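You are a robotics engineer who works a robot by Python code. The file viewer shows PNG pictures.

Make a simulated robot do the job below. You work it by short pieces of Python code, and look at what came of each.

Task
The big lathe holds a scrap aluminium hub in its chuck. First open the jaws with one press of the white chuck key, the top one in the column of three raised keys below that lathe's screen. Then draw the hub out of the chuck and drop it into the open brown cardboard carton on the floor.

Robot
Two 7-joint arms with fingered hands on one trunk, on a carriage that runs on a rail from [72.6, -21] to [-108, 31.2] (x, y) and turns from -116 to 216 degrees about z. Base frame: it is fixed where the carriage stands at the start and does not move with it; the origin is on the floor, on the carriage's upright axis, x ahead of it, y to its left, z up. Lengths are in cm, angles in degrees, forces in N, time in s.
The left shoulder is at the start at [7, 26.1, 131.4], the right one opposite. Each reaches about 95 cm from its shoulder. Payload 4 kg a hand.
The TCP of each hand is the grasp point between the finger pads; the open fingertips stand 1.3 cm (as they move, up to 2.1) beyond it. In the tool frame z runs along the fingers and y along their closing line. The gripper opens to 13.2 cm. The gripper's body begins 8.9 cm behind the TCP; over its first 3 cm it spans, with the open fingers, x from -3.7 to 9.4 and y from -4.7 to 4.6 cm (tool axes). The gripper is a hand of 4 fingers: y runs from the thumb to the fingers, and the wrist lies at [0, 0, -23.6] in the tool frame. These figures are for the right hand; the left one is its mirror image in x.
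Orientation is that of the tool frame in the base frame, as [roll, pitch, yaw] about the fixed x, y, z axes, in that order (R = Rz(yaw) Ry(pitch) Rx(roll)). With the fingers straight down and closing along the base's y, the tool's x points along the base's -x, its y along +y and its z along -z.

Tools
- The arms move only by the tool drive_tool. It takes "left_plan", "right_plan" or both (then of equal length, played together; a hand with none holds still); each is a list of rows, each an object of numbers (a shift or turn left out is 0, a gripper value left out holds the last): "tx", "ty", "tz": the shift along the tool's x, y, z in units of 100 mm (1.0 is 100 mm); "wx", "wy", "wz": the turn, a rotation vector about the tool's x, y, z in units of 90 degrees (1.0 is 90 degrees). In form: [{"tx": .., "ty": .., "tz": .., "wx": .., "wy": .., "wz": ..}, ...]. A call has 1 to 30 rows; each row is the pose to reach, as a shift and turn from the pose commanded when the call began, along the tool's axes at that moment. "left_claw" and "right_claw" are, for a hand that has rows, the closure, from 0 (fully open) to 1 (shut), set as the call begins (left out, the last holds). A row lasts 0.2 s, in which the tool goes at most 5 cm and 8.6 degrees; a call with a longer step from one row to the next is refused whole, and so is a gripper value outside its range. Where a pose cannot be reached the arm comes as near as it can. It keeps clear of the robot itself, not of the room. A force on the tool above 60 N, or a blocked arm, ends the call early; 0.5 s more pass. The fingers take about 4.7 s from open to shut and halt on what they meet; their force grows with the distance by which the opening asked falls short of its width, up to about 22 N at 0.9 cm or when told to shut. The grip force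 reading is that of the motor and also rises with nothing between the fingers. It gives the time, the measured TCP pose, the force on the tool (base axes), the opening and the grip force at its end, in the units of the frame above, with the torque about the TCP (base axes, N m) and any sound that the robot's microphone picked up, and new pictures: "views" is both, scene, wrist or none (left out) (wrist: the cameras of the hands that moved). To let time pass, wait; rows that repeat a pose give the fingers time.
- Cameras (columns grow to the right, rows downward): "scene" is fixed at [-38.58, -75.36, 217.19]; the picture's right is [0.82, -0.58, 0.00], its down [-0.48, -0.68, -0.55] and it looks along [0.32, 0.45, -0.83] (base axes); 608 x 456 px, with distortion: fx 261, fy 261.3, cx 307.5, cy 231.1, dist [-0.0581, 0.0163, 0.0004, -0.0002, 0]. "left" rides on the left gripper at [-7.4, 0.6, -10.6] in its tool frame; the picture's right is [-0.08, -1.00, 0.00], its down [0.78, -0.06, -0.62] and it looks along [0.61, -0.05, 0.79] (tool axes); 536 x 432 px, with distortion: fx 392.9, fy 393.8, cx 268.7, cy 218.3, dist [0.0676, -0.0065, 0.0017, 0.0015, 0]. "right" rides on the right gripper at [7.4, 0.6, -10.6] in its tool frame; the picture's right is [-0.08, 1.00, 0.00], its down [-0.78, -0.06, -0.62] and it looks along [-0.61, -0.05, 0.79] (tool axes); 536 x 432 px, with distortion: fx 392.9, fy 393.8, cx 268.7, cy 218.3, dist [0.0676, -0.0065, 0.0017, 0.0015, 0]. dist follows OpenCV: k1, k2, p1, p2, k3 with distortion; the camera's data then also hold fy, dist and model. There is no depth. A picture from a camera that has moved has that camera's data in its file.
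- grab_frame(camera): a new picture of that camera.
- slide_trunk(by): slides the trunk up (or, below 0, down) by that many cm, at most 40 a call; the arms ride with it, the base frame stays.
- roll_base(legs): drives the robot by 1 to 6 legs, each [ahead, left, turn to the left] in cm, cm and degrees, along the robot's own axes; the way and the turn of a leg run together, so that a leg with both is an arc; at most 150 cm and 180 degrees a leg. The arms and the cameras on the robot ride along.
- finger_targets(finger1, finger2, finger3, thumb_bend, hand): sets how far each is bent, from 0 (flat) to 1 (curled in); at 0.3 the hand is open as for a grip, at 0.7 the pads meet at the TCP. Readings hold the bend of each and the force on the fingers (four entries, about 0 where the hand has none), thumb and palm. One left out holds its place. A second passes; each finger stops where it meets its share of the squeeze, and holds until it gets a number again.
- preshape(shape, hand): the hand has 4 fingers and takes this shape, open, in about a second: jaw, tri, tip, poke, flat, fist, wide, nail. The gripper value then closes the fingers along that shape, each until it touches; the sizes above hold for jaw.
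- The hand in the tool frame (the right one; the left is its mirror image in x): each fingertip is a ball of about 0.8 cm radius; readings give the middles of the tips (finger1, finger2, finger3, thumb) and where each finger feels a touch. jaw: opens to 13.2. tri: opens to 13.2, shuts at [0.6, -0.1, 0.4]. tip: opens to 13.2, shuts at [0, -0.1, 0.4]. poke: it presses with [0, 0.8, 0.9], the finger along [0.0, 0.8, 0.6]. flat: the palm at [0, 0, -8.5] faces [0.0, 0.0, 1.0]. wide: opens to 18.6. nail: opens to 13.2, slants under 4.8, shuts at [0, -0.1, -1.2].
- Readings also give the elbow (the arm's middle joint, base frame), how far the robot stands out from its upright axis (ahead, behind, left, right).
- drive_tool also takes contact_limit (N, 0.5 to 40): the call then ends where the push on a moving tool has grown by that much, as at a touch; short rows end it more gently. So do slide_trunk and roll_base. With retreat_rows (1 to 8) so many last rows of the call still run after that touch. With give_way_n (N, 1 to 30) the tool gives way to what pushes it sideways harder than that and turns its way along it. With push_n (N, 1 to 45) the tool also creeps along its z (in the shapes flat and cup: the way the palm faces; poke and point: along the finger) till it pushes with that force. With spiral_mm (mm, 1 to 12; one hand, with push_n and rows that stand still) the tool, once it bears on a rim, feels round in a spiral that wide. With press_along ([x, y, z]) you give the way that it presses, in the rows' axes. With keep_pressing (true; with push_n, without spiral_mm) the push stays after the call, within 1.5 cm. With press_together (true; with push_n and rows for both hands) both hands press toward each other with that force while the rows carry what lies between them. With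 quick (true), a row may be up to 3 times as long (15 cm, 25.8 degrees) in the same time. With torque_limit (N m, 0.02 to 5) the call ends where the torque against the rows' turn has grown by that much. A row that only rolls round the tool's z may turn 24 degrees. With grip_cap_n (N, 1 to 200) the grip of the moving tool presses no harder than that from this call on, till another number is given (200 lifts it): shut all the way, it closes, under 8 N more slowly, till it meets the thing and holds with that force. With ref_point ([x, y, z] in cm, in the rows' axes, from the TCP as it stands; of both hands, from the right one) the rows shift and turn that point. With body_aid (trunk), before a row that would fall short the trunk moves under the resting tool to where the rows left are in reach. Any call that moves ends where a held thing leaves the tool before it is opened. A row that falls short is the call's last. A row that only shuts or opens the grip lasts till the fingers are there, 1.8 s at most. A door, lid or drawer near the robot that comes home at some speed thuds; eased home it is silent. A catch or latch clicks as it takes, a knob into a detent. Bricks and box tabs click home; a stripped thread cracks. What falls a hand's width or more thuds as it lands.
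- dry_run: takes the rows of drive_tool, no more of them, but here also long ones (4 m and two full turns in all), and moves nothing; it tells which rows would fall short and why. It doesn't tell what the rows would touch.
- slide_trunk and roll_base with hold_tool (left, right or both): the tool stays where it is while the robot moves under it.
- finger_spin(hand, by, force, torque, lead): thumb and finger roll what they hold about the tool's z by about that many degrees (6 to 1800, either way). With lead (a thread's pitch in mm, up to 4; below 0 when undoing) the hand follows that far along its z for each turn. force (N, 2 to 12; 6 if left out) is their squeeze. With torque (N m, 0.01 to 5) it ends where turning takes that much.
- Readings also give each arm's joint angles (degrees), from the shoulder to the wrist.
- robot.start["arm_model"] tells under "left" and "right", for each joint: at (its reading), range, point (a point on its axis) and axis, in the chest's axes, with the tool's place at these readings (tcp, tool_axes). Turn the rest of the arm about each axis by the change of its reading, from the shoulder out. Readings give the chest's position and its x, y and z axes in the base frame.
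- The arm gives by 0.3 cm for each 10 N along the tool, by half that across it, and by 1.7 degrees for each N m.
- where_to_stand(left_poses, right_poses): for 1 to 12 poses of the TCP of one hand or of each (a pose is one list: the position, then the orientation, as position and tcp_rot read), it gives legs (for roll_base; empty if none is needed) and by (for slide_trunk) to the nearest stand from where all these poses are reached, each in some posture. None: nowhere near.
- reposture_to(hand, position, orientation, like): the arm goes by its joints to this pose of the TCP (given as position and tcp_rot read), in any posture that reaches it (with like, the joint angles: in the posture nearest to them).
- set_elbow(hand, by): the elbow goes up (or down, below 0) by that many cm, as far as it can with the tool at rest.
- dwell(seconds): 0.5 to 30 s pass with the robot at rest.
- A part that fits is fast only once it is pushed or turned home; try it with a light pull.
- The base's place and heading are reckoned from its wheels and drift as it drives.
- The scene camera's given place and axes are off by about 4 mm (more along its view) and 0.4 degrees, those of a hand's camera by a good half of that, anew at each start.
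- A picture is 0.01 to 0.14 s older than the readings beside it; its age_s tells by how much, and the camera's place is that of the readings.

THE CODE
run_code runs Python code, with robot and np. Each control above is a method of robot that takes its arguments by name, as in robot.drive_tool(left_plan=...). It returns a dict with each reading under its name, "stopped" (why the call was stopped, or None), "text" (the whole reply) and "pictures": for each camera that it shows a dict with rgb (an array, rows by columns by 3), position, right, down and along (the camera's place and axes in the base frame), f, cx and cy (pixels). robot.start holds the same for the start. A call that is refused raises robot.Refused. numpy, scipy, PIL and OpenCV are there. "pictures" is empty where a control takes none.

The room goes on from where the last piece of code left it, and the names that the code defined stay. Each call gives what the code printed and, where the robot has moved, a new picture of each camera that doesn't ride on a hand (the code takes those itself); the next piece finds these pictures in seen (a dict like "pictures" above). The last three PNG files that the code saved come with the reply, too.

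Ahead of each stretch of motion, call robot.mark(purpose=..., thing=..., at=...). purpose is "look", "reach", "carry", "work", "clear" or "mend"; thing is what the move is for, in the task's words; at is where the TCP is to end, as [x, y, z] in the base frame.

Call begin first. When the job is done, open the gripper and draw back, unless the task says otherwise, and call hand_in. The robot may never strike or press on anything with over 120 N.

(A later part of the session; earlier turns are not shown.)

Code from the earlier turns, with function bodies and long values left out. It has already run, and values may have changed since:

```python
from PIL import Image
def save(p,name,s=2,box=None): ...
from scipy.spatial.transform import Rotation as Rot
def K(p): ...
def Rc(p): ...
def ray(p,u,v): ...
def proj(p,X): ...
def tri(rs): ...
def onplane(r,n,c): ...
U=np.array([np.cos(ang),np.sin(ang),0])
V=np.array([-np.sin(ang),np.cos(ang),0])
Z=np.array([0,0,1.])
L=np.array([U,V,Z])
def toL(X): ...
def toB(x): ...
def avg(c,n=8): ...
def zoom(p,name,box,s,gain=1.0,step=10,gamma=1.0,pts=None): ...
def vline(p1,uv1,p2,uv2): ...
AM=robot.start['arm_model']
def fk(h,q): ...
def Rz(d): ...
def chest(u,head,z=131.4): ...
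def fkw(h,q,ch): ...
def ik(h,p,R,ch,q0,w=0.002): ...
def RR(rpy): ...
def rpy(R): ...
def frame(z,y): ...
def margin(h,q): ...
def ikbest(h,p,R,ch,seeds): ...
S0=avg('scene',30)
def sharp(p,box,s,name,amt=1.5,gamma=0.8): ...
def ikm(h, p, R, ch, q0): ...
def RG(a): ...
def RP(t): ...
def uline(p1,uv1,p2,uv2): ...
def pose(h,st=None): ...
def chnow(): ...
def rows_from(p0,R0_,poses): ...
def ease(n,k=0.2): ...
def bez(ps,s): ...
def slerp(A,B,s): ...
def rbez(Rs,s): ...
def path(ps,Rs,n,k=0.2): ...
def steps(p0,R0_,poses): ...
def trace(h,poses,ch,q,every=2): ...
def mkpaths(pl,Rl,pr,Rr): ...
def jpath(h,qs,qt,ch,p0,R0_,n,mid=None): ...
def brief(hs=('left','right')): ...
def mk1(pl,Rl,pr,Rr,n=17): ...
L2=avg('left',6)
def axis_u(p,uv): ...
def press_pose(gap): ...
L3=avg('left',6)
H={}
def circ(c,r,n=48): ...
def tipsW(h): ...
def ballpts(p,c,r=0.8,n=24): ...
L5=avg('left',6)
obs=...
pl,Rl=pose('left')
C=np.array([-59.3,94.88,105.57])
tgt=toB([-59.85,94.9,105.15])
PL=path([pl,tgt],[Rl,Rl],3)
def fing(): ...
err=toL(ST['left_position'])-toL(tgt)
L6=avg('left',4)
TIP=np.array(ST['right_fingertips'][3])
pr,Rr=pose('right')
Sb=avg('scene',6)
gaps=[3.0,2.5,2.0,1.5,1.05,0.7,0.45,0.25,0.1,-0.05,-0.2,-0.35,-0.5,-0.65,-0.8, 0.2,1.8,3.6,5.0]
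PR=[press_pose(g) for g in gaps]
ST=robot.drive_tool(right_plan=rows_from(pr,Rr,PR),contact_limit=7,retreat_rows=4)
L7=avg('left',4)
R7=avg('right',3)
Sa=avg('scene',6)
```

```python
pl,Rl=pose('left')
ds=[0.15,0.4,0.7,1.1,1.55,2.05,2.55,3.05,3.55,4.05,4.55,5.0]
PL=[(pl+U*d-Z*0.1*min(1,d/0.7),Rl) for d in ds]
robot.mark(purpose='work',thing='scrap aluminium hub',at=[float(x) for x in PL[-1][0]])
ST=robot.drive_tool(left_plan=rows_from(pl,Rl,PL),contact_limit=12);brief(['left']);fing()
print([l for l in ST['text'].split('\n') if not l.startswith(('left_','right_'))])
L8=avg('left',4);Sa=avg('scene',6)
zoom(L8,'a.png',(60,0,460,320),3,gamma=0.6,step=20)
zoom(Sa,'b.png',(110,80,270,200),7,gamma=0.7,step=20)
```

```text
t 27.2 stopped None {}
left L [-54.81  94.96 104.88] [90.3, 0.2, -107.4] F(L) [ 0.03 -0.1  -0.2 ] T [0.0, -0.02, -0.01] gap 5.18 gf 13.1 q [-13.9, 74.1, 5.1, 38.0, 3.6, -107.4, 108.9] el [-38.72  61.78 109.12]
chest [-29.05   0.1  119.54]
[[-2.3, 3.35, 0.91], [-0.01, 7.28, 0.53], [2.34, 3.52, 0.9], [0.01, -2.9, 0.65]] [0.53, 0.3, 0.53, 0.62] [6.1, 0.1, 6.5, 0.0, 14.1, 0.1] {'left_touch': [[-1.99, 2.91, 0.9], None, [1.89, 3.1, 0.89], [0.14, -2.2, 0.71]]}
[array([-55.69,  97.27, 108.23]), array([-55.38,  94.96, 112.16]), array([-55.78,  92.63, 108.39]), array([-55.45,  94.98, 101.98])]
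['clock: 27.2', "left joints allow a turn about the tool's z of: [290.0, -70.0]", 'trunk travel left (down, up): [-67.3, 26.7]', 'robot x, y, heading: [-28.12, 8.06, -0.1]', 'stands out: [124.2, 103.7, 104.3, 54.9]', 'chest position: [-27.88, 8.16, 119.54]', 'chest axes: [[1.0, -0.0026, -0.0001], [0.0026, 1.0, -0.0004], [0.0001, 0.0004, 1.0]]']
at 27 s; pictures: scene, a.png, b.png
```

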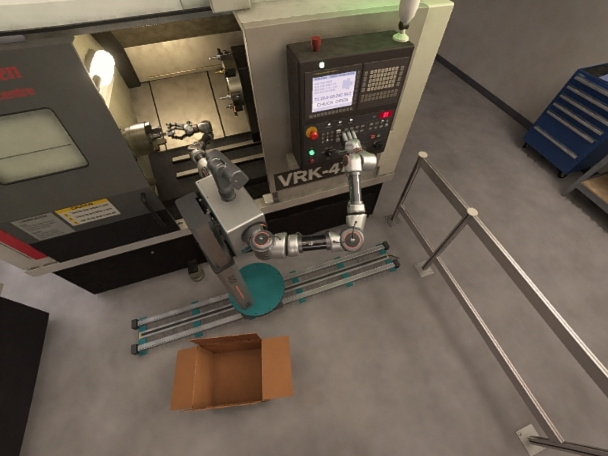

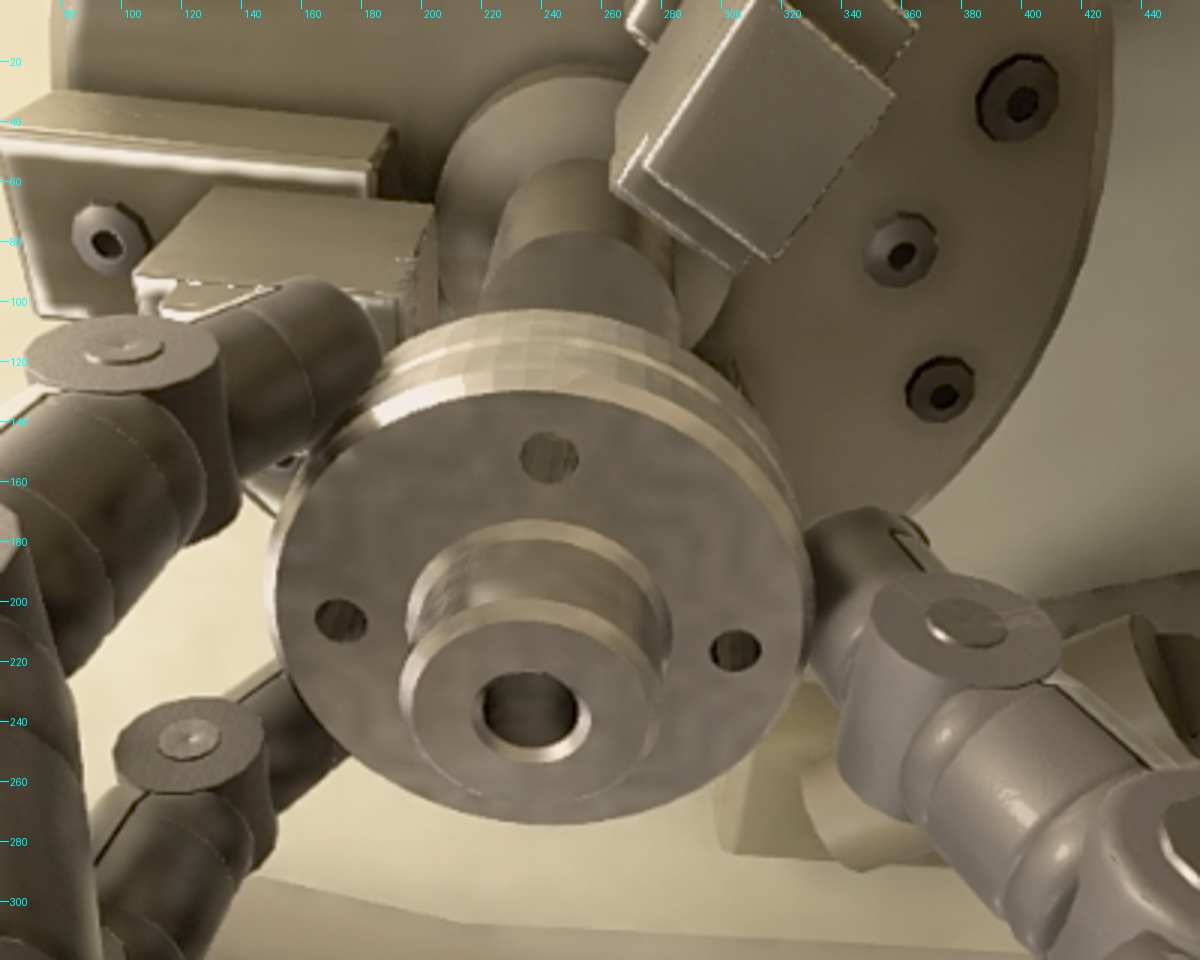

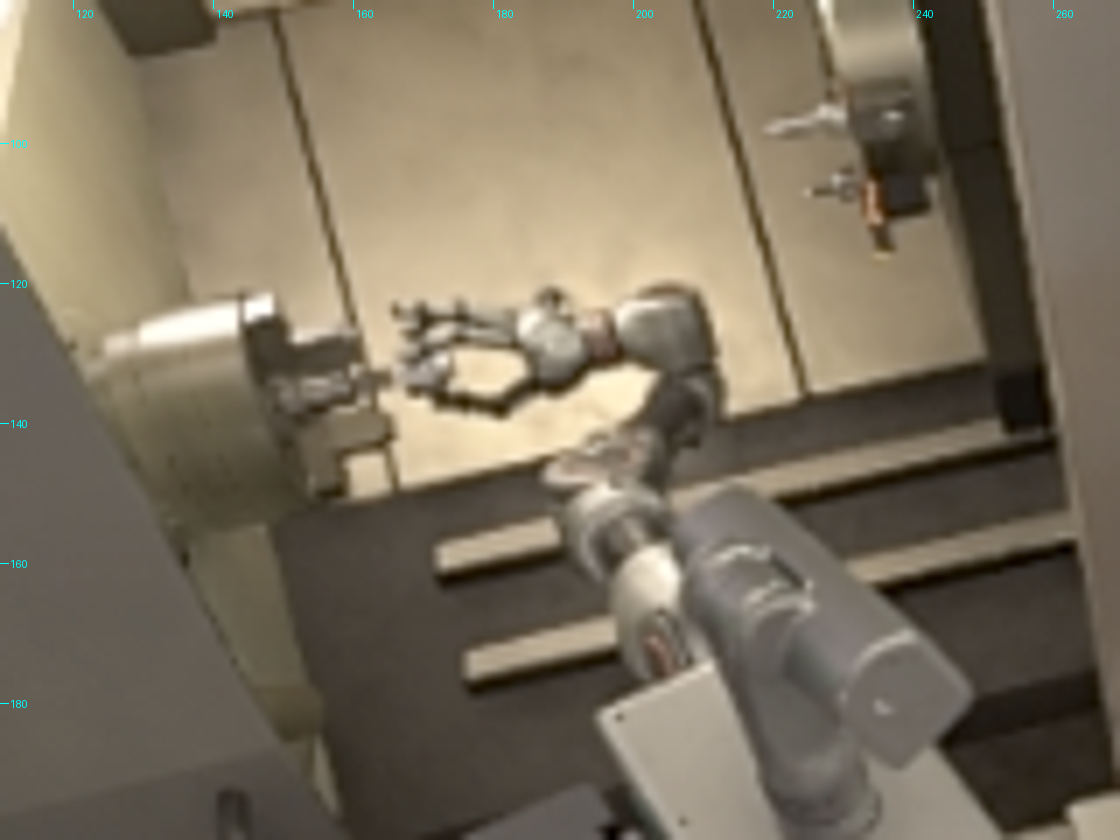

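```python
ct=onplane(ray(S0,257.5,183),[0,1,0],0);print('column top',ct,[onplane(ray(S0,*uv),Z,ct[2]) for uv in [(238,174),(277,191),(258,201)]])
tt=onplane(ray(S0,289,162),[0,1,0],0);print('trunk top',tt,[onplane(ray(S0,*uv),Z,tt[2]) for uv in [(251,148),(293,195),(328,177)]])
print('rail posts',[toL(onplane(ray(S0,*uv),Z,0)) for uv in [(393,221),(425,270),(530,438)]])
print('other machine',[toL(onplane(ray(S0,*uv),Z,0)) for uv in [(48,314),(22,455)]])
print('handle',[toL(onplane(ray(S0,*uv),U,-73.5)) for uv in [(142.5,194),(143,200),(163,225.5),(163,220)]])
rim=[onplane(ray(S0,*uv),Z,36) for uv in [(197,346),(261,338.5),(262,400),(192,408)]];BOX=np.mean(rim,0);print('rim',[toL(r) for r in rim],BOX,toL(BOX))
e=(rim[1]-rim[0]);e/=np.linalg.norm(e)
flap=[onplane(ray(S0,188,339.5),e,e@rim[0]),onplane(ray(S0,178,411.5),e,e@rim[3])];print('flap tips',[toL(f) for f in flap])
r=robot.where_to_stand(left_poses=[[float(BOX[0]),float(BOX[1]),28.,180.,0.,50.]]);print(r['text'])
```

```text
column top [-11.4    0.   136.75] [array([-15.74,   9.66, 136.75]), array([ -7.02,  -8.63, 136.75]), array([-16.03,  -8.79, 136.75])]
trunk top [  4.64   0.   140.  ] [array([ -4.37,  17.81, 140.  ]), array([ -4.27, -16.71, 140.  ]), array([ 12.89, -16.81, 140.  ])]
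rail posts [array([117.7 ,  35.35,   0.  ]), array([118.55, -23.26,   0.  ]), array([ 118.5 , -155.24,    0.  ])]
other machine [array([-207.35,   44.31,    0.  ]), array([-204.29,  -53.11,    0.  ])]
handle [array([-73.5 ,  40.33, 106.94]), array([-73.5 ,  36.21, 106.26]), array([-73.5 ,  35.9 ,  81.29]), array([-73.5 ,  40.75,  80.98])]
rim [array([-74.94, -31.73,  36.  ]), array([-33.88, -40.38,  36.  ]), array([-41.73, -74.65,  36.  ]), array([-81.95, -65.73,  36.  ])] [-70.59 -34.89  36.  ] [-58.13 -53.12  36.  ]
flap tips [array([-74.72, -30.67,  51.56]), array([-82.19, -66.88,  55.23])]
legs: [[0.0, 0.0, 90.0]]
by: -50.0
at 27 s; pictures: scene
```

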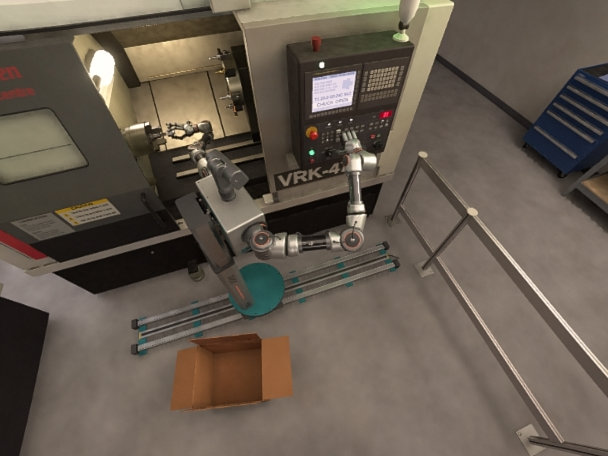

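```python
for X in [[-190,10,90],[-150,-75,60]]:
    print(robot.where_to_stand(left_poses=[[*map(float,toB(X)),180.,0.,50.]])['text'])
OBS={'wallR':([0,42.5,0],[101,52.5,180]),'sillblock':([-7.5,42.5,0],[0,52.5,70]),'sill':([-170,42.5,0],[0,52.5,65.5]),'door':([-160,40.5,65],[-68,45,180]),'handle':([-76,34.5,79],[-71,41,108]),
'panel':([16.3,17.5,111],[69,43,171]),'support':([15,33,100],[69,43,112]),'turret':([-18,92,103],[20,140,150]),'chuck':([-85,84,94],[-67,106,117]),'jaws':([-67,88,99],[-59.7,102,112.5]),'bed':([-90,81,0],[100,140,68])}
def dbox(x,b): return np.linalg.norm(np.maximum(0,np.maximum(np.array(b[0])-x,x-np.array(b[1]))),axis=-1)
def spheres(h,q,ch):
    p,R,pts=fkw(h,q,ch);out=[]
    def seg(a,b,r,n=6):
        for t in np.linspace(0,1,n): out.append((a*(1-t)+b*t,r))
    # forearm end (offset wrist)
    m=AM[h];q2=np.array(q,float);q2[4]+=180;w2=fkw(h,q2,ch)[2][5];fe=(w2+pts[5])/2
    seg(pts[1],pts[2],7.5,2);seg(pts[2],pts[3],7.5);seg(pts[3],pts[4],7.5,2);seg(pts[4],fe,5.5);seg(fe,pts[5],5.8,2)
    seg(pts[5],p-R[:,2]*9,5);sx=-1 if h=='left' else 1
    out.append((p+R@[7*sx,0,-11],3.5));out.append((p+R@[0,0,-4],6));out.append((p+R@[0,0,0.5],4));out.append((p+R@[0,7.3,0],1.5))
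    return np.array([toL(c) for c,r in out]),np.array([r for c,r in out])
ex=e.copy();ey=np.cross(Z,ex)
def dcarton(xl):
    X=xl@L-np.r_[BOX[:2],0];x=np.c_[X@ex,X@ey,X[:,2]]
    bs=[([-21.5,17,0],[21.5,20,55]),([-21.5,-20,0],[21.5,-17,56]),([20.5,-18,0],[39,18,45]),([-39,-18,0],[-20.5,18,45])]
    return np.min([dbox(x,b) for b in bs],0)
def clear(h,q,ch):
    c,r=spheres(h,q,ch);d={k:(dbox(c,b)-r).min() for k,b in OBS.items()};d['carton']=(dcarton(c)-r).min()
    return [(k,round(float(d[k]),1)) for k in sorted(d,key=d.get)[:2]]
pl,Rl=pose('left');pr,Rr=pose('right');ch=chnow()
n=24
RD=frame(-Z,[np.cos(np.radians(100)),np.sin(np.radians(100)),0])
PL=path([pl,pl+9*U,toB([-30,80,97]),toB([-21,61,86])],[Rl,Rl,frame(V*.55-U*.35-Z*.75,Z+V),RD],n)
print(steps(pl,Rl,PL));print(robot.dry_run(left_plan=rows_from(pl,Rl,PL))['text'])
q=np.array(ST['left_joint angles'])
for i,(p,R) in enumerate(PL):
    q,e_,a=ik('left',p,R,ch,q,w=0.01)
    if i%2: print(i,q.round(0),round(e_,1),toL(p).round(0),toL(fkw('left',q,ch)[2][3]).round(0),clear('left',q,ch))
qcar=q
```

```text
legs: [[-78.27, 22.35, 0.0], [0.0, 0.0, 60.0]]
by: 0.0
legs: None
by: None
(np.float64(3.3547265110520796), np.float64(6.941935614411846))
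every row is in reach
left fingertips at the last pose, as now bent (base frame): [[-1.6, 68.1, 85.2], [-4.5, 71.6, 85.6], [-6.1, 67.4, 85.2], [-2.7, 61.5, 85.4]]
1 [ -14.   74.    6.   40.    3. -109.  109.] 0.0 [-54.  95. 105.] [-39.  62. 109.] [('jaws', 1.4), ('turret', 6.4)]
3 [ -18.   73.   11.   46.    1. -112.  107.] 0.0 [-52.  94. 105.] [-40.  61. 109.] [('jaws', 3.6), ('turret', 4.2)]
5 [ -18.   66.   24.   57.  -12. -115.   97.] 0.0 [-48.  93. 104.] [-41.  60. 106.] [('turret', 1.6), ('jaws', 6.8)]
7 [ -14.   57.   33.   69.  -25. -115.   83.] 0.0 [-45.  91. 103.] [-40.  58. 101.] [('turret', 2.1), ('jaws', 10.2)]
9 [ -10.   49.   38.   82.  -31. -115.   70.] 0.0 [-42.  88. 101.] [-39.  55.  97.] [('turret', 5.7), ('jaws', 13.7)]
11 [  -3.   41.   41.   94.  -35. -115.   55.] 0.0 [-38.  85. 100.] [-36.  52.  93.] [('turret', 5.9), ('jaws', 17.6)]
13 [   7.   31.   45.  103.  -39. -115.   39.] 0.0 [-34.  81.  97.] [-30.  49.  89.] [('turret', 8.2), ('sill', 16.3)]
15 [  19.   21.   50.  110.  -44. -115.   23.] 0.0 [-31.  77.  95.] [-21.  46.  88.] [('wallR', 10.9), ('turret', 12.3)]
17 [  31.   12.   58.  114.  -49. -115.    8.] 0.0 [-27.  72.  92.] [-13.  42.  90.] [('wallR', 4.8), ('sillblock', 13.0)]
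19 [  42.    4.   67.  117.  -55. -115.   -2.] 0.0 [-24.  67.  90.] [-6. 40. 93.] [('wallR', -0.7), ('support', 14.8)]
21 [  49.    0.   75.  119.  -58. -115.   -6.] 0.0 [-22.  63.  87.] [-3. 38. 96.] [('wallR', -2.3), ('support', 10.6)]
23 [  52.   -2.   78.  119.  -59. -115.   -6.] 0.0 [-21.  61.  86.] [-1. 37. 97.] [('wallR', -2.9), ('support', 9.1)]
at 27 s; pictures: scene
```

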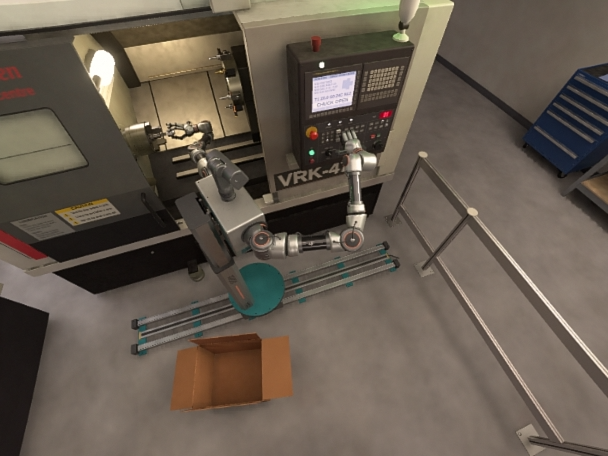

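```python
def RO(az,tilt,spin=0):
    d=U*np.cos(np.radians(az))+V*np.sin(np.radians(az));t=np.radians(tilt)
    return frame(d*np.sin(t)-Z*np.cos(t),d+Z)@Rz(spin)
n=22
RD=RO(80,35,-15)
PL=path([pl,pl+6*U,toB([-31,86,99]),toB([-20,65,85])],[Rl,slerp(Rl,RD,0.12),frame(V*.75-U*.2-Z*.55,Z+V*.3),RD],n)
print(steps(pl,Rl,PL));print(robot.dry_run(left_plan=rows_from(pl,Rl,PL))['text'])
q=np.array(ST['left_joint angles'])
for i,(p,R) in enumerate(PL):
    q,e_,a=ik('left',p,R,ch,q,w=0.01)
    if i%2: print(i,q.round(0),round(e_,1),toL(p).round(0),toL(fkw('left',q,ch)[2][3]).round(0),clear('left',q,ch))
qcar=q
PR=path([pr,pr-V*8,toB([24,2,124])],[Rr,Rz(-20)@RP(25)],n)
qr=trace('right',PR,ch,ST['right_joint angles'],7)
def sweep(route,ql,qr,z=119.5):
    for (u0,h0),(u1,h1) in zip(route[:-1],route[1:]):
        for s in np.linspace(0,1,9)[1:]:
            c=chest(u0+(u1-u0)*s,h0+(h1-h0)*s,z);print(round(u0+(u1-u0)*s),round(h0+(h1-h0)*s),clear('left',ql,c),clear('right',qr,c)[:1])
sweep([(-29,0),(-72,-36),(-85,-115)],qcar,qr)
print(toL(fkw('left',qcar,chest(-85,-115,119.5))[0]))
```

```text
(np.float64(3.8825101892565175), np.float64(6.89888634849063))
every row is in reach
left fingertips at the last pose, as now bent (base frame): [[1.7, 70.6, 86.5], [-0.2, 74.2, 88.7], [-2.7, 71.8, 85.9], [-1.3, 65.8, 82.9]]
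1 [ -19.   73.   12.   42.    2. -109.  108.] 0.0 [-54.  95. 105.] [-40.  61. 109.] [('jaws', 1.2), ('turret', 6.6)]
3 [ -27.   70.   25.   54.   -3. -111.  104.] 0.0 [-52.  95. 105.] [-42.  61. 108.] [('jaws', 3.2), ('turret', 4.8)]
5 [ -34.   65.   35.   69.   -7. -113.   98.] 0.0 [-49.  93. 104.] [-44.  59. 106.] [('turret', 3.8), ('jaws', 6.3)]
7 [ -37.   60.   41.   84.   -8. -113.   92.] 0.0 [-45.  92. 103.] [-47.  57. 105.] [('turret', 6.1), ('jaws', 10.0)]
9 [ -39.   55.   44.   98.   -7. -112.   87.] 0.0 [-41.  89. 101.] [-48.  55. 103.] [('turret', 7.6), ('jaws', 14.0)]
11 [ -40.   50.   45.  111.   -3. -110.   83.] 0.0 [-37.  86.  99.] [-50.  52. 101.] [('turret', 7.7), ('door', 12.0)]
13 [ -40.   45.   44.  122.    1. -107.   80.] 0.0 [-33.  82.  97.] [-51.  50.  99.] [('door', 10.2), ('turret', 11.4)]
15 [ -40.   40.   42.  132.    5. -103.   79.] 0.0 [-29.  78.  94.] [-52.  47.  97.] [('door', 8.9), ('handle', 12.7)]
17 [ -40.   35.   37.  138.    8. -100.   79.] 0.0 [-25.  72.  90.] [-52.  44.  95.] [('door', 8.2), ('handle', 11.5)]
19 [-40.  31.  31. 142.   8. -97.  80.] 0.0 [-21.  67.  87.] [-52.  42.  94.] [('door', 8.1), ('handle', 11.1)]
21 [-40.  29.  27. 144.   7. -95.  81.] 0.0 [-20.  65.  85.] [-52.  41.  93.] [('door', 8.2), ('handle', 11.2)]
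0 [ 92.  38. -58.  95. 114. -48. -16.] 0.0 0.0 tcp [ 37.  14. 134.] wr [ 36.  -9. 139.] el [ 20. -34. 123.]
7 [ 95.  47. -61. 106. 108. -46.  -4.] 0.0 0.0 tcp [ 35.   9. 133.] wr [ 32. -13. 140.] el [ 18. -40. 123.]
14 [ 96.  58. -66. 125.  95. -44.  16.] 0.0 0.0 tcp [ 30.   5. 129.] wr [ 25. -17. 138.] el [ 14. -46. 123.]
21 [ 93.  66. -68. 142.  78. -46.  35.] 0.0 0.0 tcp [ 24.   2. 124.] wr [ 17. -18. 134.] el [ 11. -50. 122.]
-34 -4 [('door', 6.0), ('handle', 9.0)] [('panel', 15.2)]
-40 -9 [('door', 4.0), ('handle', 7.2)] [('panel', 19.6)]
-45 -14 [('door', 2.1), ('handle', 5.6)] [('panel', 25.0)]
-50 -18 [('door', 0.3), ('handle', 4.2)] [('panel', 31.1)]
-56 -22 [('door', -1.4), ('handle', 2.9)] [('panel', 37.8)]
-61 -27 [('door', -3.0), ('handle', 1.7)] [('panel', 44.9)]
-67 -32 [('door', -4.5), ('handle', -0.0)] [('panel', 52.3)]
-72 -36 [('door', -5.9), ('handle', -2.0)] [('handle', 55.0)]
-74 -46 [('door', -0.4), ('handle', 3.3)] [('handle', 54.4)]
-75 -56 [('door', 5.5), ('handle', 8.5)] [('handle', 53.6)]
-77 -66 [('door', 10.9), ('handle', 13.0)] [('handle', 52.7)]
-78 -76 [('door', 16.5), ('handle', 17.5)] [('handle', 51.6)]
-80 -85 [('handle', 22.0), ('door', 22.2)] [('door', 48.8)]
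-82 -95 [('handle', 26.6), ('door', 27.9)] [('door', 44.8)]
-83 -105 [('carton', 29.6), ('handle', 31.1)] [('door', 40.5)]
-85 -115 [('carton', 25.9), ('handle', 35.5)] [('door', 35.9)]
[-29.9  -35.49  84.99]
at 27 s; pictures: scene
```

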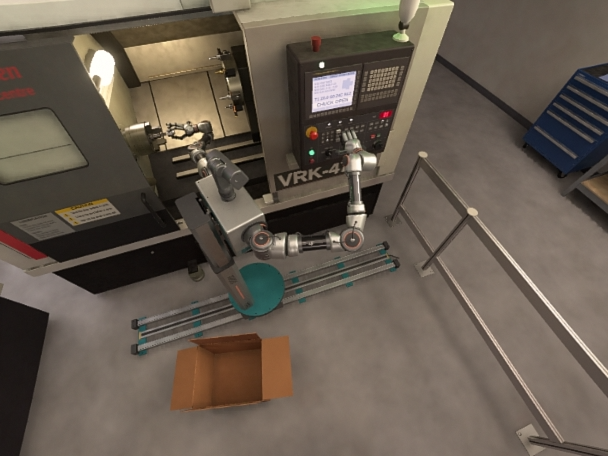

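```python
def rel_spheres(h,q,z=119.5): return spheres(h,q,chest(0,0,z))
def cl_at(cr,u,hd):
    c=cr[0]@Rz(hd).T+[u,0,0];return min((dbox(c,b)-cr[1]).min() for b in OBS.values())
def route_cl(cr,route):
    return min(cl_at(cr,u0+(u1-u0)*s,h0+(h1-h0)*s) for (u0,h0),(u1,h1) in zip(route[:-1],route[1:]) for s in np.linspace(0,1,14))
cands={}
for name,(pe,RD,mid) in {'a':([-20,65,85],RO(80,35,-15),frame(V*.75-U*.2-Z*.55,Z+V*.3)),
    'b':([-24,61,79],RO(90,25,-20),frame(V*.7-U*.25-Z*.6,Z+V*.3)),
    'c':([-24,59,78],RO(100,20,-30),frame(V*.65-U*.3-Z*.6,Z+V*.3)),
    'd':([-21,58,79],RO(80,15,-15),frame(V*.65-U*.25-Z*.6,Z+V*.3))}.items():
    PL=path([pl,pl+5*U,toB([-32,85,96]),toB(pe)],[Rl,slerp(Rl,RD,0.12),mid,RD],n)
    q=np.array(ST['left_joint angles']);m=99;q6=0
    for p,R in PL:
        q,e_,a=ik('left',p,R,ch,q,w=0.01);m=min(m,[c for c in clear('left',q,ch) if c[0]!='jaws'][0][1]);q6=min(q6,q[5])
    cr=rel_spheres('left',q)
    best=max((route_cl(cr,[(-29,0),(u1,h1),(-85,-115)]),u1,h1) for u1 in range(-85,-54,5) for h1 in range(-75,-29,5))
    print(name,steps(pl,Rl,PL),q.round(0),round(q6),toL(fkw('left',q,ch)[2][3]).round(0),m,best,'single',[(u,round(route_cl(cr,[(-29,0),(u,-115)]),1)) for u in (-90,-100,-108)],robot.dry_run(left_plan=rows_from(pl,Rl,PL))['text'][:60])
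    cands[name]=PL
```

```text
a (np.float64(3.793035393877352), np.float64(6.89888634849063)) [-40.  30.  27. 144.   7. -95.  82.] -113 [-53.  41.  94.] 4.3 (np.float64(6.781325245151798), -80, -65) single [(-90, np.float64(-1.9)), (-100, np.float64(-0.4)), (-108, np.float64(2.7))] every row is in reach
left fingertips at the last pose, as n
b (np.float64(4.241983624591074), np.float64(6.557983738836642)) [-38.  18.  27. 141.   7. -99.  86.] -114 [-51.  34.  90.] 4.0 (np.float64(7.093834252215348), -65, -50) single [(-90, np.float64(1.3)), (-100, np.float64(4.3)), (-108, np.float64(6.5))] every row is in reach
left fingertips at the last pose, as n
c (np.float64(4.473808456093759), np.float64(6.078709769553476)) [ -11.   -5.   41.  136.  -11. -110.   68.] -115 [-33.  25.  82.] 3.6 (np.float64(8.014754743599894), -80, -65) single [(-90, np.float64(0.9)), (-100, np.float64(4.0)), (-108, np.float64(6.4))] every row is in reach
left fingertips at the last pose, as n
d (np.float64(4.638487793408624), np.float64(7.134577541505566)) [ -34.   21.   27.  143.   21. -106.   76.] -114 [-50.  37.  90.] 4.0 (np.float64(7.912701172771264), -60, -40) single [(-90, np.float64(0.7)), (-100, np.float64(4.1)), (-108, np.float64(6.0))] every row is in reach
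left fingertips at the last pose, as n
at 27 s; pictures: scene
```

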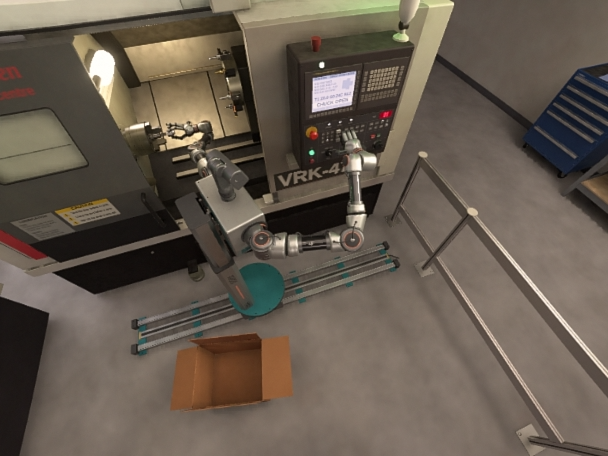

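```python
PL=cands['b']
PR=path([pr,pr-V*7,toB([30,3,131])],[Rr,Rz(-8)@RP(15)],len(PL))
t=robot.dry_run(left_plan=rows_from(pl,Rl,PL),right_plan=rows_from(pr,Rr,PR))['text'];assert 'every row' in t,t
robot.mark(purpose='carry',thing='scrap aluminium hub',at=[float(BOX[0]),float(BOX[1]),28.0])
ST=robot.drive_tool(left_plan=rows_from(pl,Rl,PL),right_plan=rows_from(pr,Rr,PR));brief();fing()
def rest(): print([l for l in ST['text'].split('\n') if not l.startswith(('left_','right_'))])
rest()
cr=rel_spheres('left',ST['left_joint angles'],ST['chest position'][2])
res=sorted([(round(route_cl(cr,[(-29,0),(u1,h1),(-85,-115)]),1),u1,h1) for u1 in range(-85,-54,5) for h1 in range(-75,-29,5)])[::-1];print(res[:10])
L9=avg('left',3);Sa=avg('scene',4)
zoom(L9,'a.png',(0,0,536,432),1.5,gamma=0.6,step=50)
zoom(Sa,'b.png',(110,80,370,300),4,gamma=0.7,step=20)
```

```text
t 32.5 stopped None {}
left L [-24.    60.86  79.14] [156.5, 7.9, -177.9] F(L) [-0.88  0.16  0.2 ] T [-0.01, 0.02, 0.01] gap 5.22 gf 13.8 q [-37.9, 18.5, 27.2, 141.2, 8.0, -99.7, 86.7] el [-51.5   34.31  90.1 ]
right L [ 30.04   3.04 130.72] [104.5, 0.0, 156.4] F(L) [-0.52 -0.36  0.2 ] T [-0.02, -0.06, 0.0] gap 0.0 gf 0.1 q [90.7, 60.1, -59.2, 121.4, 109.4, -40.7, -1.3] el [ 13.4  -46.94 121.57]
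chest [-29.05   0.08 119.51]
[[-2.34, 3.48, 0.89], [-0.01, 7.28, 0.53], [2.31, 3.56, 0.96], [-0.04, -2.87, 0.66]] [0.53, 0.3, 0.52, 0.63] [6.5, 0.0, 6.8, 0.0, 13.4, 0.1] {'left_touch': [[-2.0, 3.01, 0.95], None, [2.07, 3.03, 0.94], [0.08, -2.22, 0.7]]}
[array([-22.98,  64.93,  80.03]), array([-26.46,  67.3 ,  81.54]), array([-27.39,  63.58,  79.36]), array([-23.  ,  58.7 ,  77.41])]
['clock: 32.5', "left joints allow a turn about the tool's z of: [290.0, -120.0]", "right joints allow a turn about the tool's z of: [210.0, -170.0]", 'trunk travel left (down, up): [-67.3, 26.7]', 'robot x, y, heading: [-28.12, 8.06, -0.1]', 'stands out: [124.2, 103.7, 65.3, 64.9]', 'chest position: [-27.89, 8.14, 119.51]', 'chest axes: [[1.0, -0.0026, 0.0], [0.0026, 1.0, -0.0002], [0.0001, 0.0002, 1.0]]']
[(np.float64(7.3), -65, -50), (np.float64(7.0), -75, -65), (np.float64(6.7), -80, -70), (np.float64(6.5), -60, -45), (np.float64(6.4), -55, -35), (np.float64(6.4), -70, -60), (np.float64(6.3), -80, -75), (np.float64(5.8), -70, -55), (np.float64(5.7), -75, -70), (np.float64(5.7), -85, -75)]
at 33 s; pictures: scene, a.png, b.png
```

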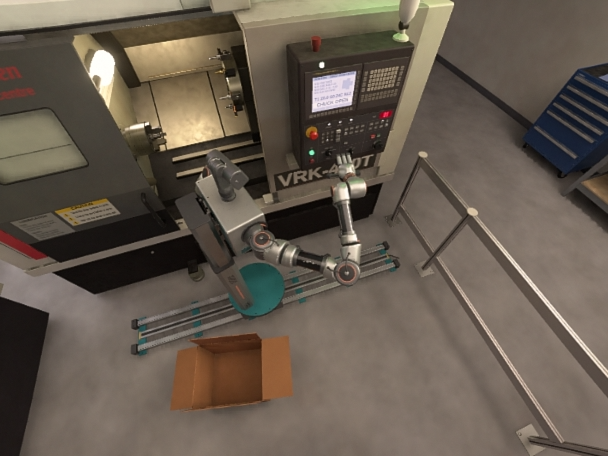

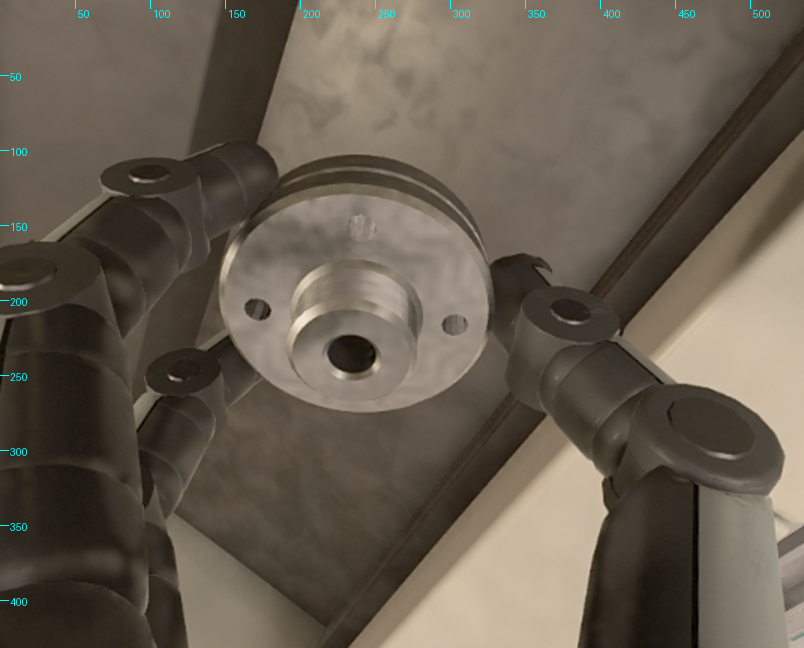

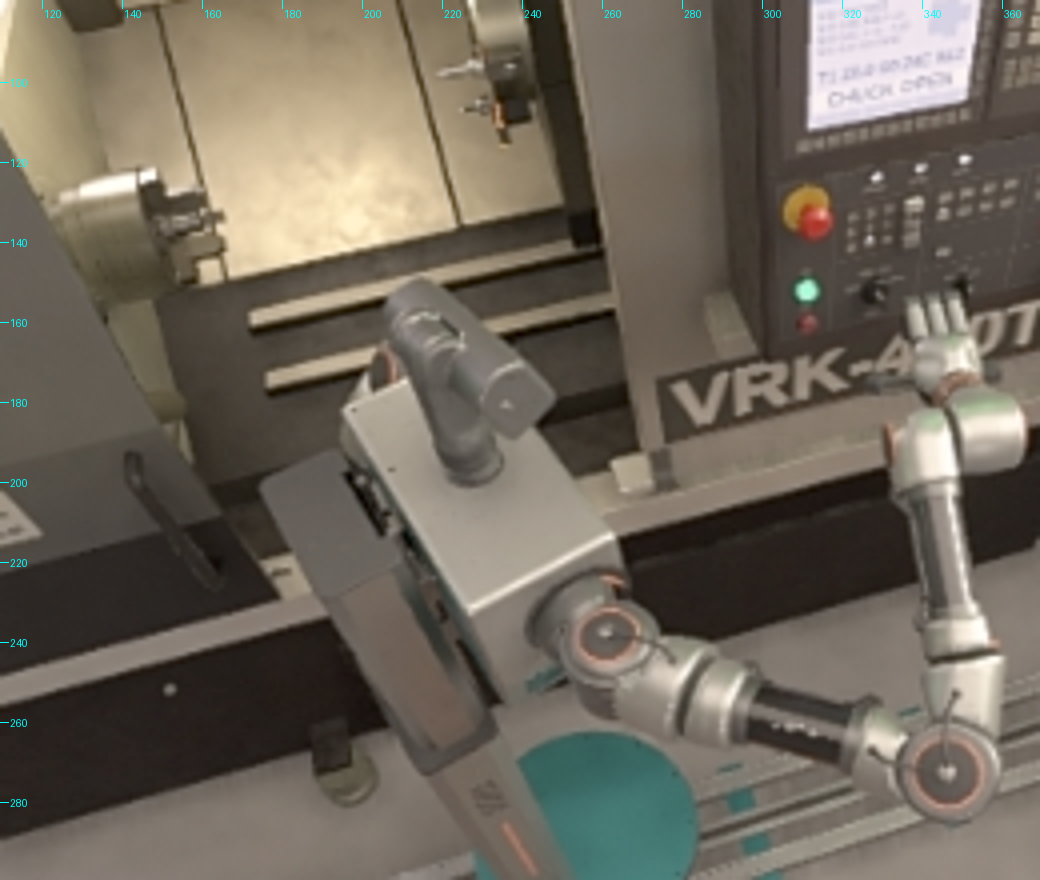

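```python
def stand():
    c,Cx=chnow();return toL(c)[0],np.degrees(np.arctan2(Cx[1,0],Cx[0,0]))
def leg(a,b,f=0.25):
    d=Rz(-(a[1]+f*(b[1]-a[1])))@U*(b[0]-a[0]);return [float(d[0]),float(d[1]),float(b[1]-a[1])]
a=stand();lg=leg(a,(-42,-18));print(a,lg)
print('clearance if only the turn ran',cl_at(cr,-29,-18))
ST=robot.roll_base(legs=[lg]);brief(['left']);rest();print(stand(),ST['left_finger forces'])
```

```text
(np.float64(-29.053501915694156), np.float64(-0.14896869105850194)) [-12.686165180125926, 2.583220019567708, -17.851031308941497]
clearance if only the turn ran -3.5
t 34.3 stopped None {}
left L [-18.77  56.33  79.15] [156.6, 8.0, 164.1] F(L) [-0.22  0.04 -1.  ] T [-0.02, 0.0, -0.01] gap 5.22 gf 12.7 q [-37.9, 18.5, 27.2, 141.2, 8.0, -99.7, 86.7] el [-53.16  39.42  90.34]
chest [-42.62  -0.11 119.52]
['clock: 34.3', 'trunk travel left (down, up): [-67.2, 26.8]', 'robot x, y, heading: [-40.86, 11.68, -18.3]', 'stands out: [139.3, 91.5, 65.3, 65.0]', 'chest position: [-40.97, 11.73, 119.52]', 'chest axes: [[0.9496, -0.3134, 0.001], [0.3134, 0.9496, 0.0], [-0.0009, 0.0003, 1.0]]']
(np.float64(-42.61598595410865), np.float64(-18.264631088099776)) [6.4, 0.1, 6.8, 0.0, 13.4, 0.1]
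at 34 s; pictures: scene
```

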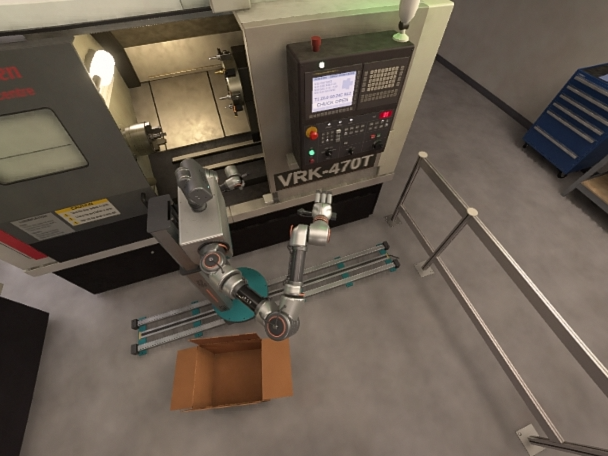

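```python
a=stand();route=[a,(-68,-55),(-85,-114)]
crr=rel_spheres('right',ST['right_joint angles'])
c1,c2=route_cl(cr,route),route_cl(crr,route);print(c1,c2);assert min(c1,c2)>5
ST=robot.roll_base(legs=[leg(route[0],route[1]),leg(route[1],route[2])]);brief();rest();print(stand(),ST['left_finger forces'])
L10=avg('left',3);R10=avg('right',3);Sa=avg('scene',4)
zoom(L10,'a.png',(0,0,536,432),1.5,gamma=0.7,step=50,pts=proj(L10,rim))
zoom(Sa,'b.png',(20,180,370,456),3,gamma=0.7,step=20)
```

```text
7.153043680599925 28.5672446596353
t 39.5 stopped None {}
left L [-27.97 -28.51  79.05] [156.5, 7.9, 69.3] F(L) [-0.52 -0.36 -0.2 ] T [0.01, 0.03, -0.01] gap 5.22 gf 13.3 q [-37.9, 18.5, 27.2, 141.1, 8.0, -99.6, 86.7] el [-41.69   7.02  90.26]
right L [-102.61  -55.72  130.81] [104.5, -0.3, 42.9] F(L) [-0.25  0.14 -0.7 ] T [0.0, -0.04, 0.0] gap 0.0 gf 0.0 q [90.9, 60.2, -59.5, 121.7, 108.6, -40.6, -0.2] el [-142.56  -20.53  121.41]
chest [-82.24  -0.08 119.54]
['clock: 39.5', 'trunk travel left (down, up): [-67.2, 26.8]', 'robot x, y, heading: [-78.81, 22.69, -113.0]', 'stands out: [60.5, 34.0, 178.9, 65.0]', 'chest position: [-79.03, 22.76, 119.54]', 'chest axes: [[-0.3931, -0.9195, 0.0001], [0.9195, -0.3931, 0.0], [0.0, 0.0, 1.0]]']
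(np.float64(-82.24203432346388), np.float64(-113.14743223780697)) [6.4, 0.1, 6.7, 0.1, 13.3, 0.1]
at 39 s; pictures: scene, a.png, b.png
```

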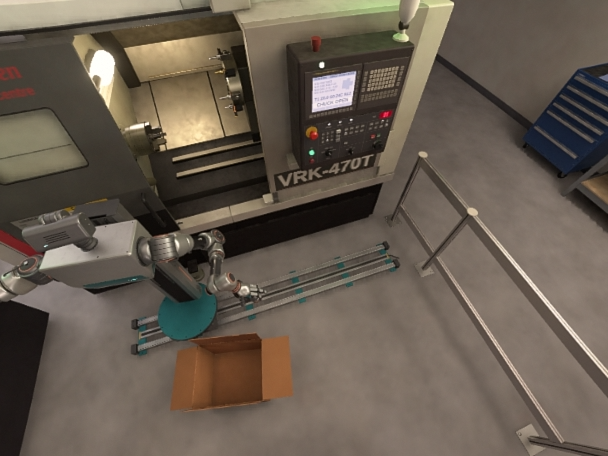

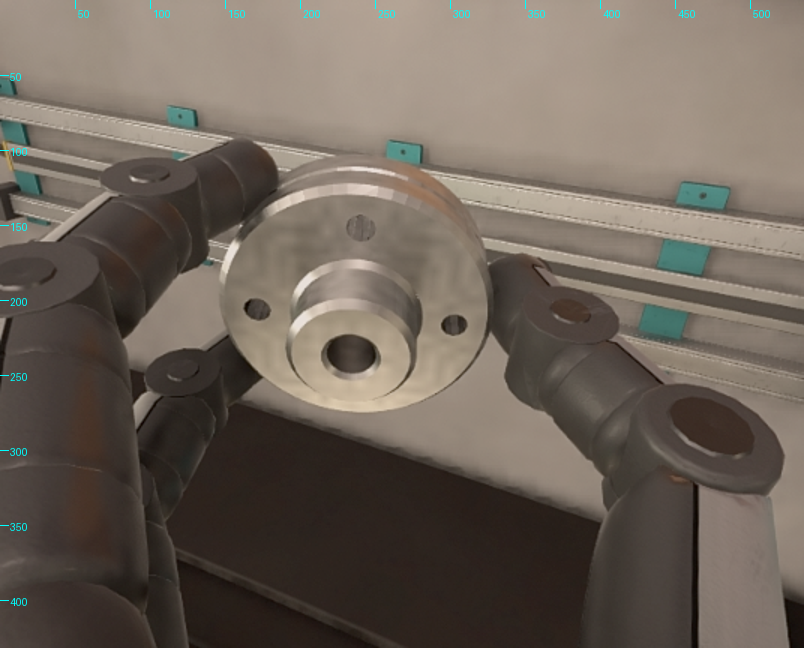

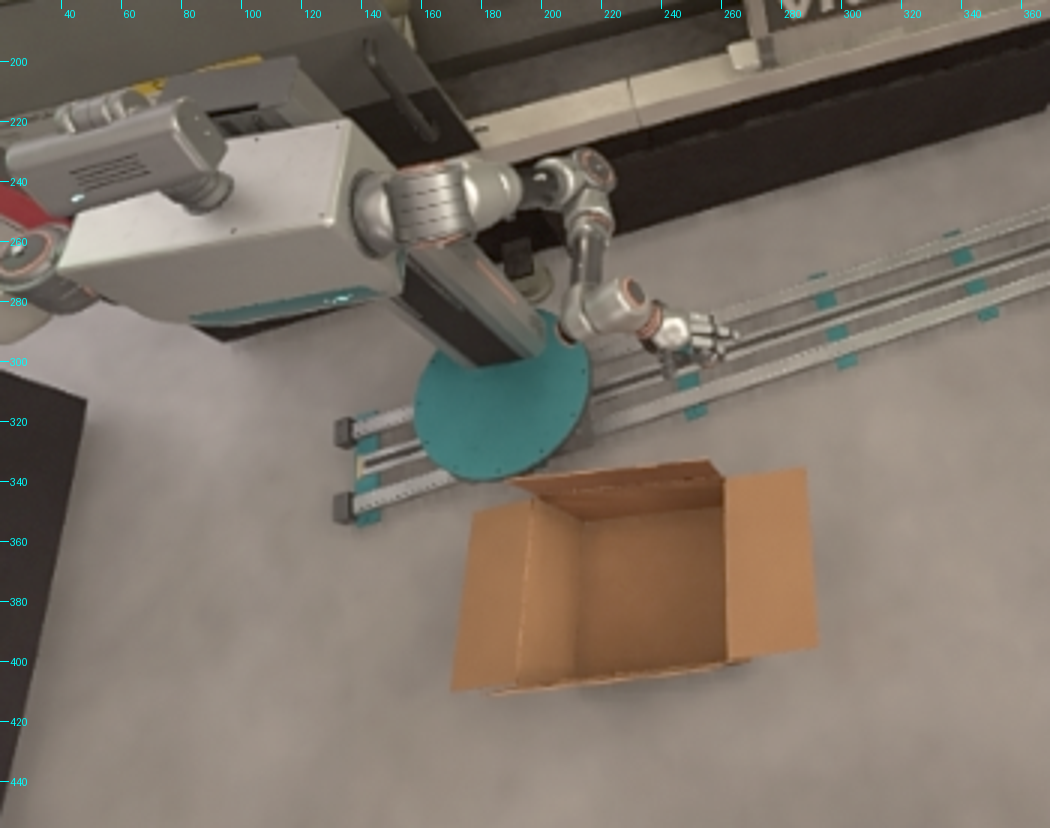

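```python
pl,Rl=pose('left');ch=chnow()
pe=toB([-58.1,-53.1,52]);RE=RO(-30,0)
RE=Rot.from_rotvec(-U*np.radians(10)).as_matrix()@RE;print(toL(RE[:,2]))
PL=path([pl,toB([-52,-52,74]),pe],[Rl,RE],18)
print(steps(pl,Rl,PL));t=robot.dry_run(left_plan=rows_from(pl,Rl,PL))['text'];print(t)
q=np.array(ST['left_joint angles']);m=99
for i,(p,R) in enumerate(PL):
    q,e_,a=ik('left',p,R,ch,q,w=0.01);c=clear('left',q,ch);m=min(m,c[0][1])
    if i%3==2: print(i,q.round(0),round(e_,1),toL(p).round(0),toL(fkw('left',q,ch)[2][3]).round(0),c)
for d in (10,20,25,30): print(d,clear('left',q,(ch[0]-Z*d,ch[1])),clear('right',ST['right_joint angles'],(ch[0]-Z*d,ch[1])))
if 'every row' in t and m>5:
    robot.mark(purpose='carry',thing='scrap aluminium hub',at=[float(BOX[0]),float(BOX[1]),26.0])
    ST=robot.drive_tool(left_plan=rows_from(pl,Rl,PL));brief(['left']);print(ST['left_finger forces'])
    L10=avg('left',3)
    zoom(L10,'a.png',(0,0,536,432),2,gamma=0.7,step=50,pts=proj(L10,[a*(1-s)+b*s-Z*dz for a,b in zip(rim,rim[1:]+rim[:1]) for s in np.linspace(0,1,25) for dz in (0,35.5)]))
```

```text
[-0.   -0.17 -0.98]
(np.float64(3.9570197229217903), np.float64(2.191095861806162))
every row is in reach
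left fingertips at the last pose, as now bent (base frame): [[-69.9, -39.1, 51.8], [-65.5, -40.2, 52.1], [-66.5, -36.0, 51.1], [-72.6, -33.0, 51.0]]
2 [ -29.   20.   16.  139.    5. -104.   90.] 0.0 [-33. -33.  78.] [-42.   2.  88.] [('carton', 18.7), ('handle', 35.7)]
5 [ -16.   20.    1.  130.    1. -106.   92.] 0.0 [-41. -41.  74.] [-44.  -5.  85.] [('carton', 15.0), ('handle', 38.4)]
8 [  -8.   17.   -8.  119.    1. -101.   92.] 0.0 [-48. -46.  70.] [-47. -10.  84.] [('carton', 12.5), ('handle', 39.4)]
11 [ -2.  14. -13. 105.   3. -92.  90.] 0.0 [-53. -50.  64.] [-49. -13.  83.] [('carton', 11.7), ('handle', 40.1)]
14 [  2.  12. -17.  90.   6. -80.  87.] 0.0 [-57. -53.  57.] [-51. -15.  83.] [('carton', 10.4), ('handle', 40.6)]
17 [  4.  11. -19.  80.   8. -72.  85.] 0.0 [-58. -53.  52.] [-52. -17.  83.] [('carton', 10.3), ('handle', 40.7)]
10 [('carton', 6.1), ('handle', 39.3)] [('door', 36.8), ('handle', 43.1)]
20 [('carton', -3.5), ('handle', 39.3)] [('door', 36.8), ('handle', 43.1)]
25 [('carton', -5.5), ('handle', 39.3)] [('door', 36.8), ('handle', 43.1)]
30 [('carton', -5.5), ('handle', 39.3)] [('door', 36.8), ('handle', 43.1)]
t 43.5 stopped None {}
left L [-58.3  -52.98  51.93] [174.9, 9.0, 43.4] F(L) [ 0.65 -0.44 -0.5 ] T [0.02, 0.03, 0.0] gap 5.22 gf 13.3 q [4.2, 11.6, -19.9, 80.4, 8.1, -71.3, 85.3] el [-51.73 -16.48  83.26]
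chest [-82.23  -0.1  119.52]
[6.6, 0.0, 7.0, 0.0, 13.1, 0.1]
at 43 s; pictures: scene, a.png
```

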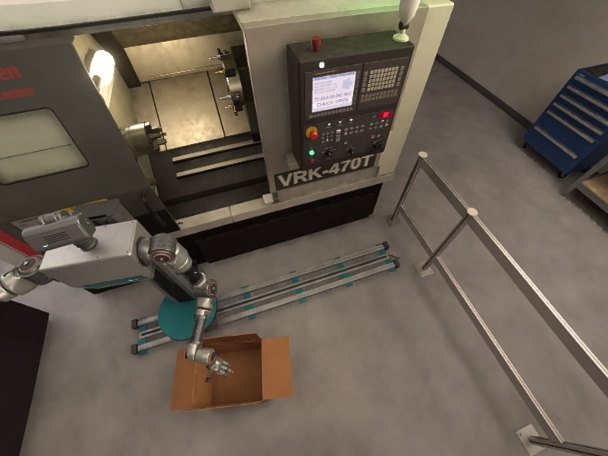

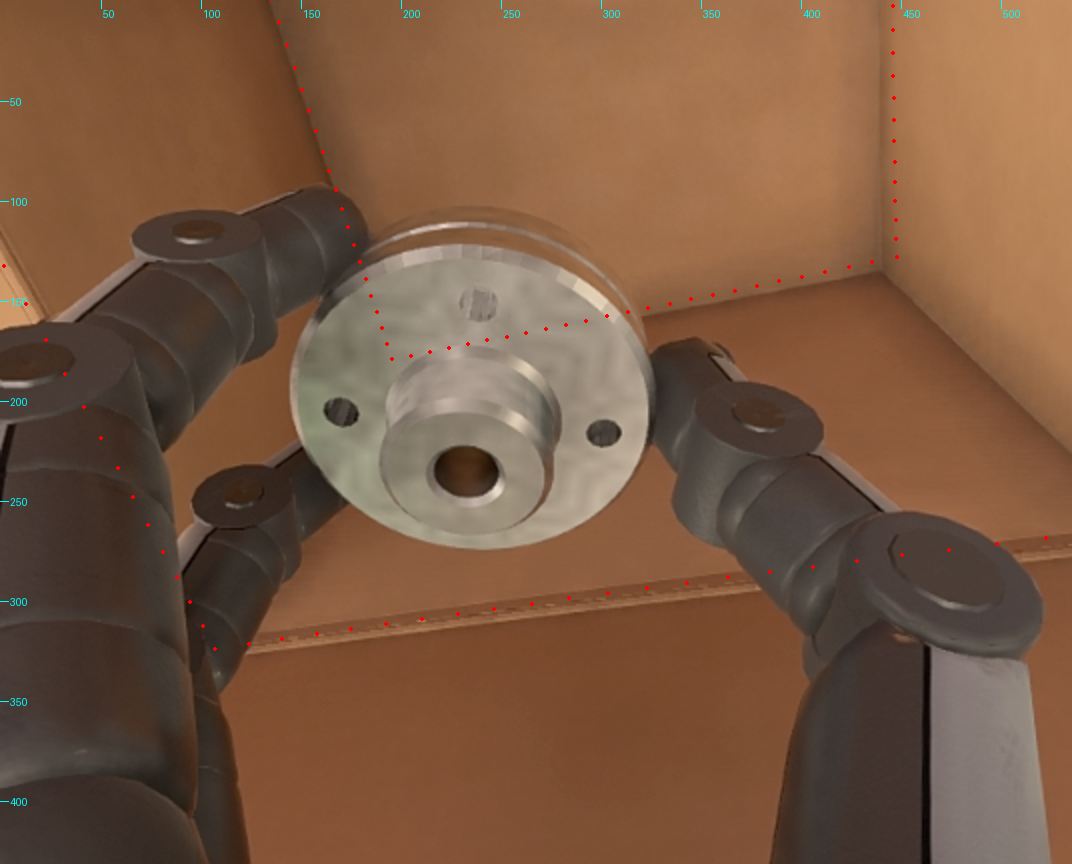

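```python
pl,Rl=pose('left');ch=chnow()
pe=toB([-58.1,-53.3,38.5])
PL=path([pl,pe],[Rl,Rl],7)
t=robot.dry_run(left_plan=rows_from(pl,Rl,PL))['text'];print(t)
q=trace('left',PL,ch,ST['left_joint angles'],3)
cs={d:clear('left',q,(ch[0]-Z*d,ch[1]))[0][1] for d in (0,8,10,12,14)};print(cs)
if 'every row' in t and cs[10]>5:
    robot.mark(purpose='carry',thing='scrap aluminium hub',at=[float(pe[0]),float(pe[1]),28.5])
    ST=robot.drive_tool(left_plan=rows_from(pl,Rl,PL));brief(['left'])
    ch=chnow();c=clear('left',ST['left_joint angles'],(ch[0]-Z*10,ch[1]));print(c)
    if not ST['stopped'] and c[0][1]>4.5:
        ST=robot.slide_trunk(by=-10);brief(['left']);print(ST['left_finger forces'])
    L10=avg('left',3);Sa=avg('scene',4)
    zoom(L10,'a.png',(0,0,536,432),1.5,gamma=0.7,step=50)
    zoom(Sa,'b.png',(150,310,320,430),6,gamma=0.8,step=10)
```

```text
every row is in reach
left fingertips at the last pose, as now bent (base frame): [[-69.8, -39.4, 38.3], [-65.4, -40.5, 38.7], [-66.4, -36.3, 37.6], [-72.5, -33.3, 37.6]]
0 [  4.  11. -20.  78.   8. -69.  85.] 0.0 0.0 tcp [-58. -53.  51.] wr [-58. -49.  74.] el [-52. -17.  83.]
3 [  9.   9. -22.  60.   8. -56.  85.] 0.0 0.0 tcp [-58. -53.  44.] wr [-58. -49.  67.] el [-54. -19.  83.]
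6 [ 17.   5. -26.  35.  11. -40.  84.] 0.0 0.0 tcp [-58. -53.  38.] wr [-58. -49.  62.] el [-57. -24.  85.]
{0: 6.9, 8: 0.9, 10: -0.3, 12: -2.2, 14: -3.7}
at 43 s; pictures: scene
```

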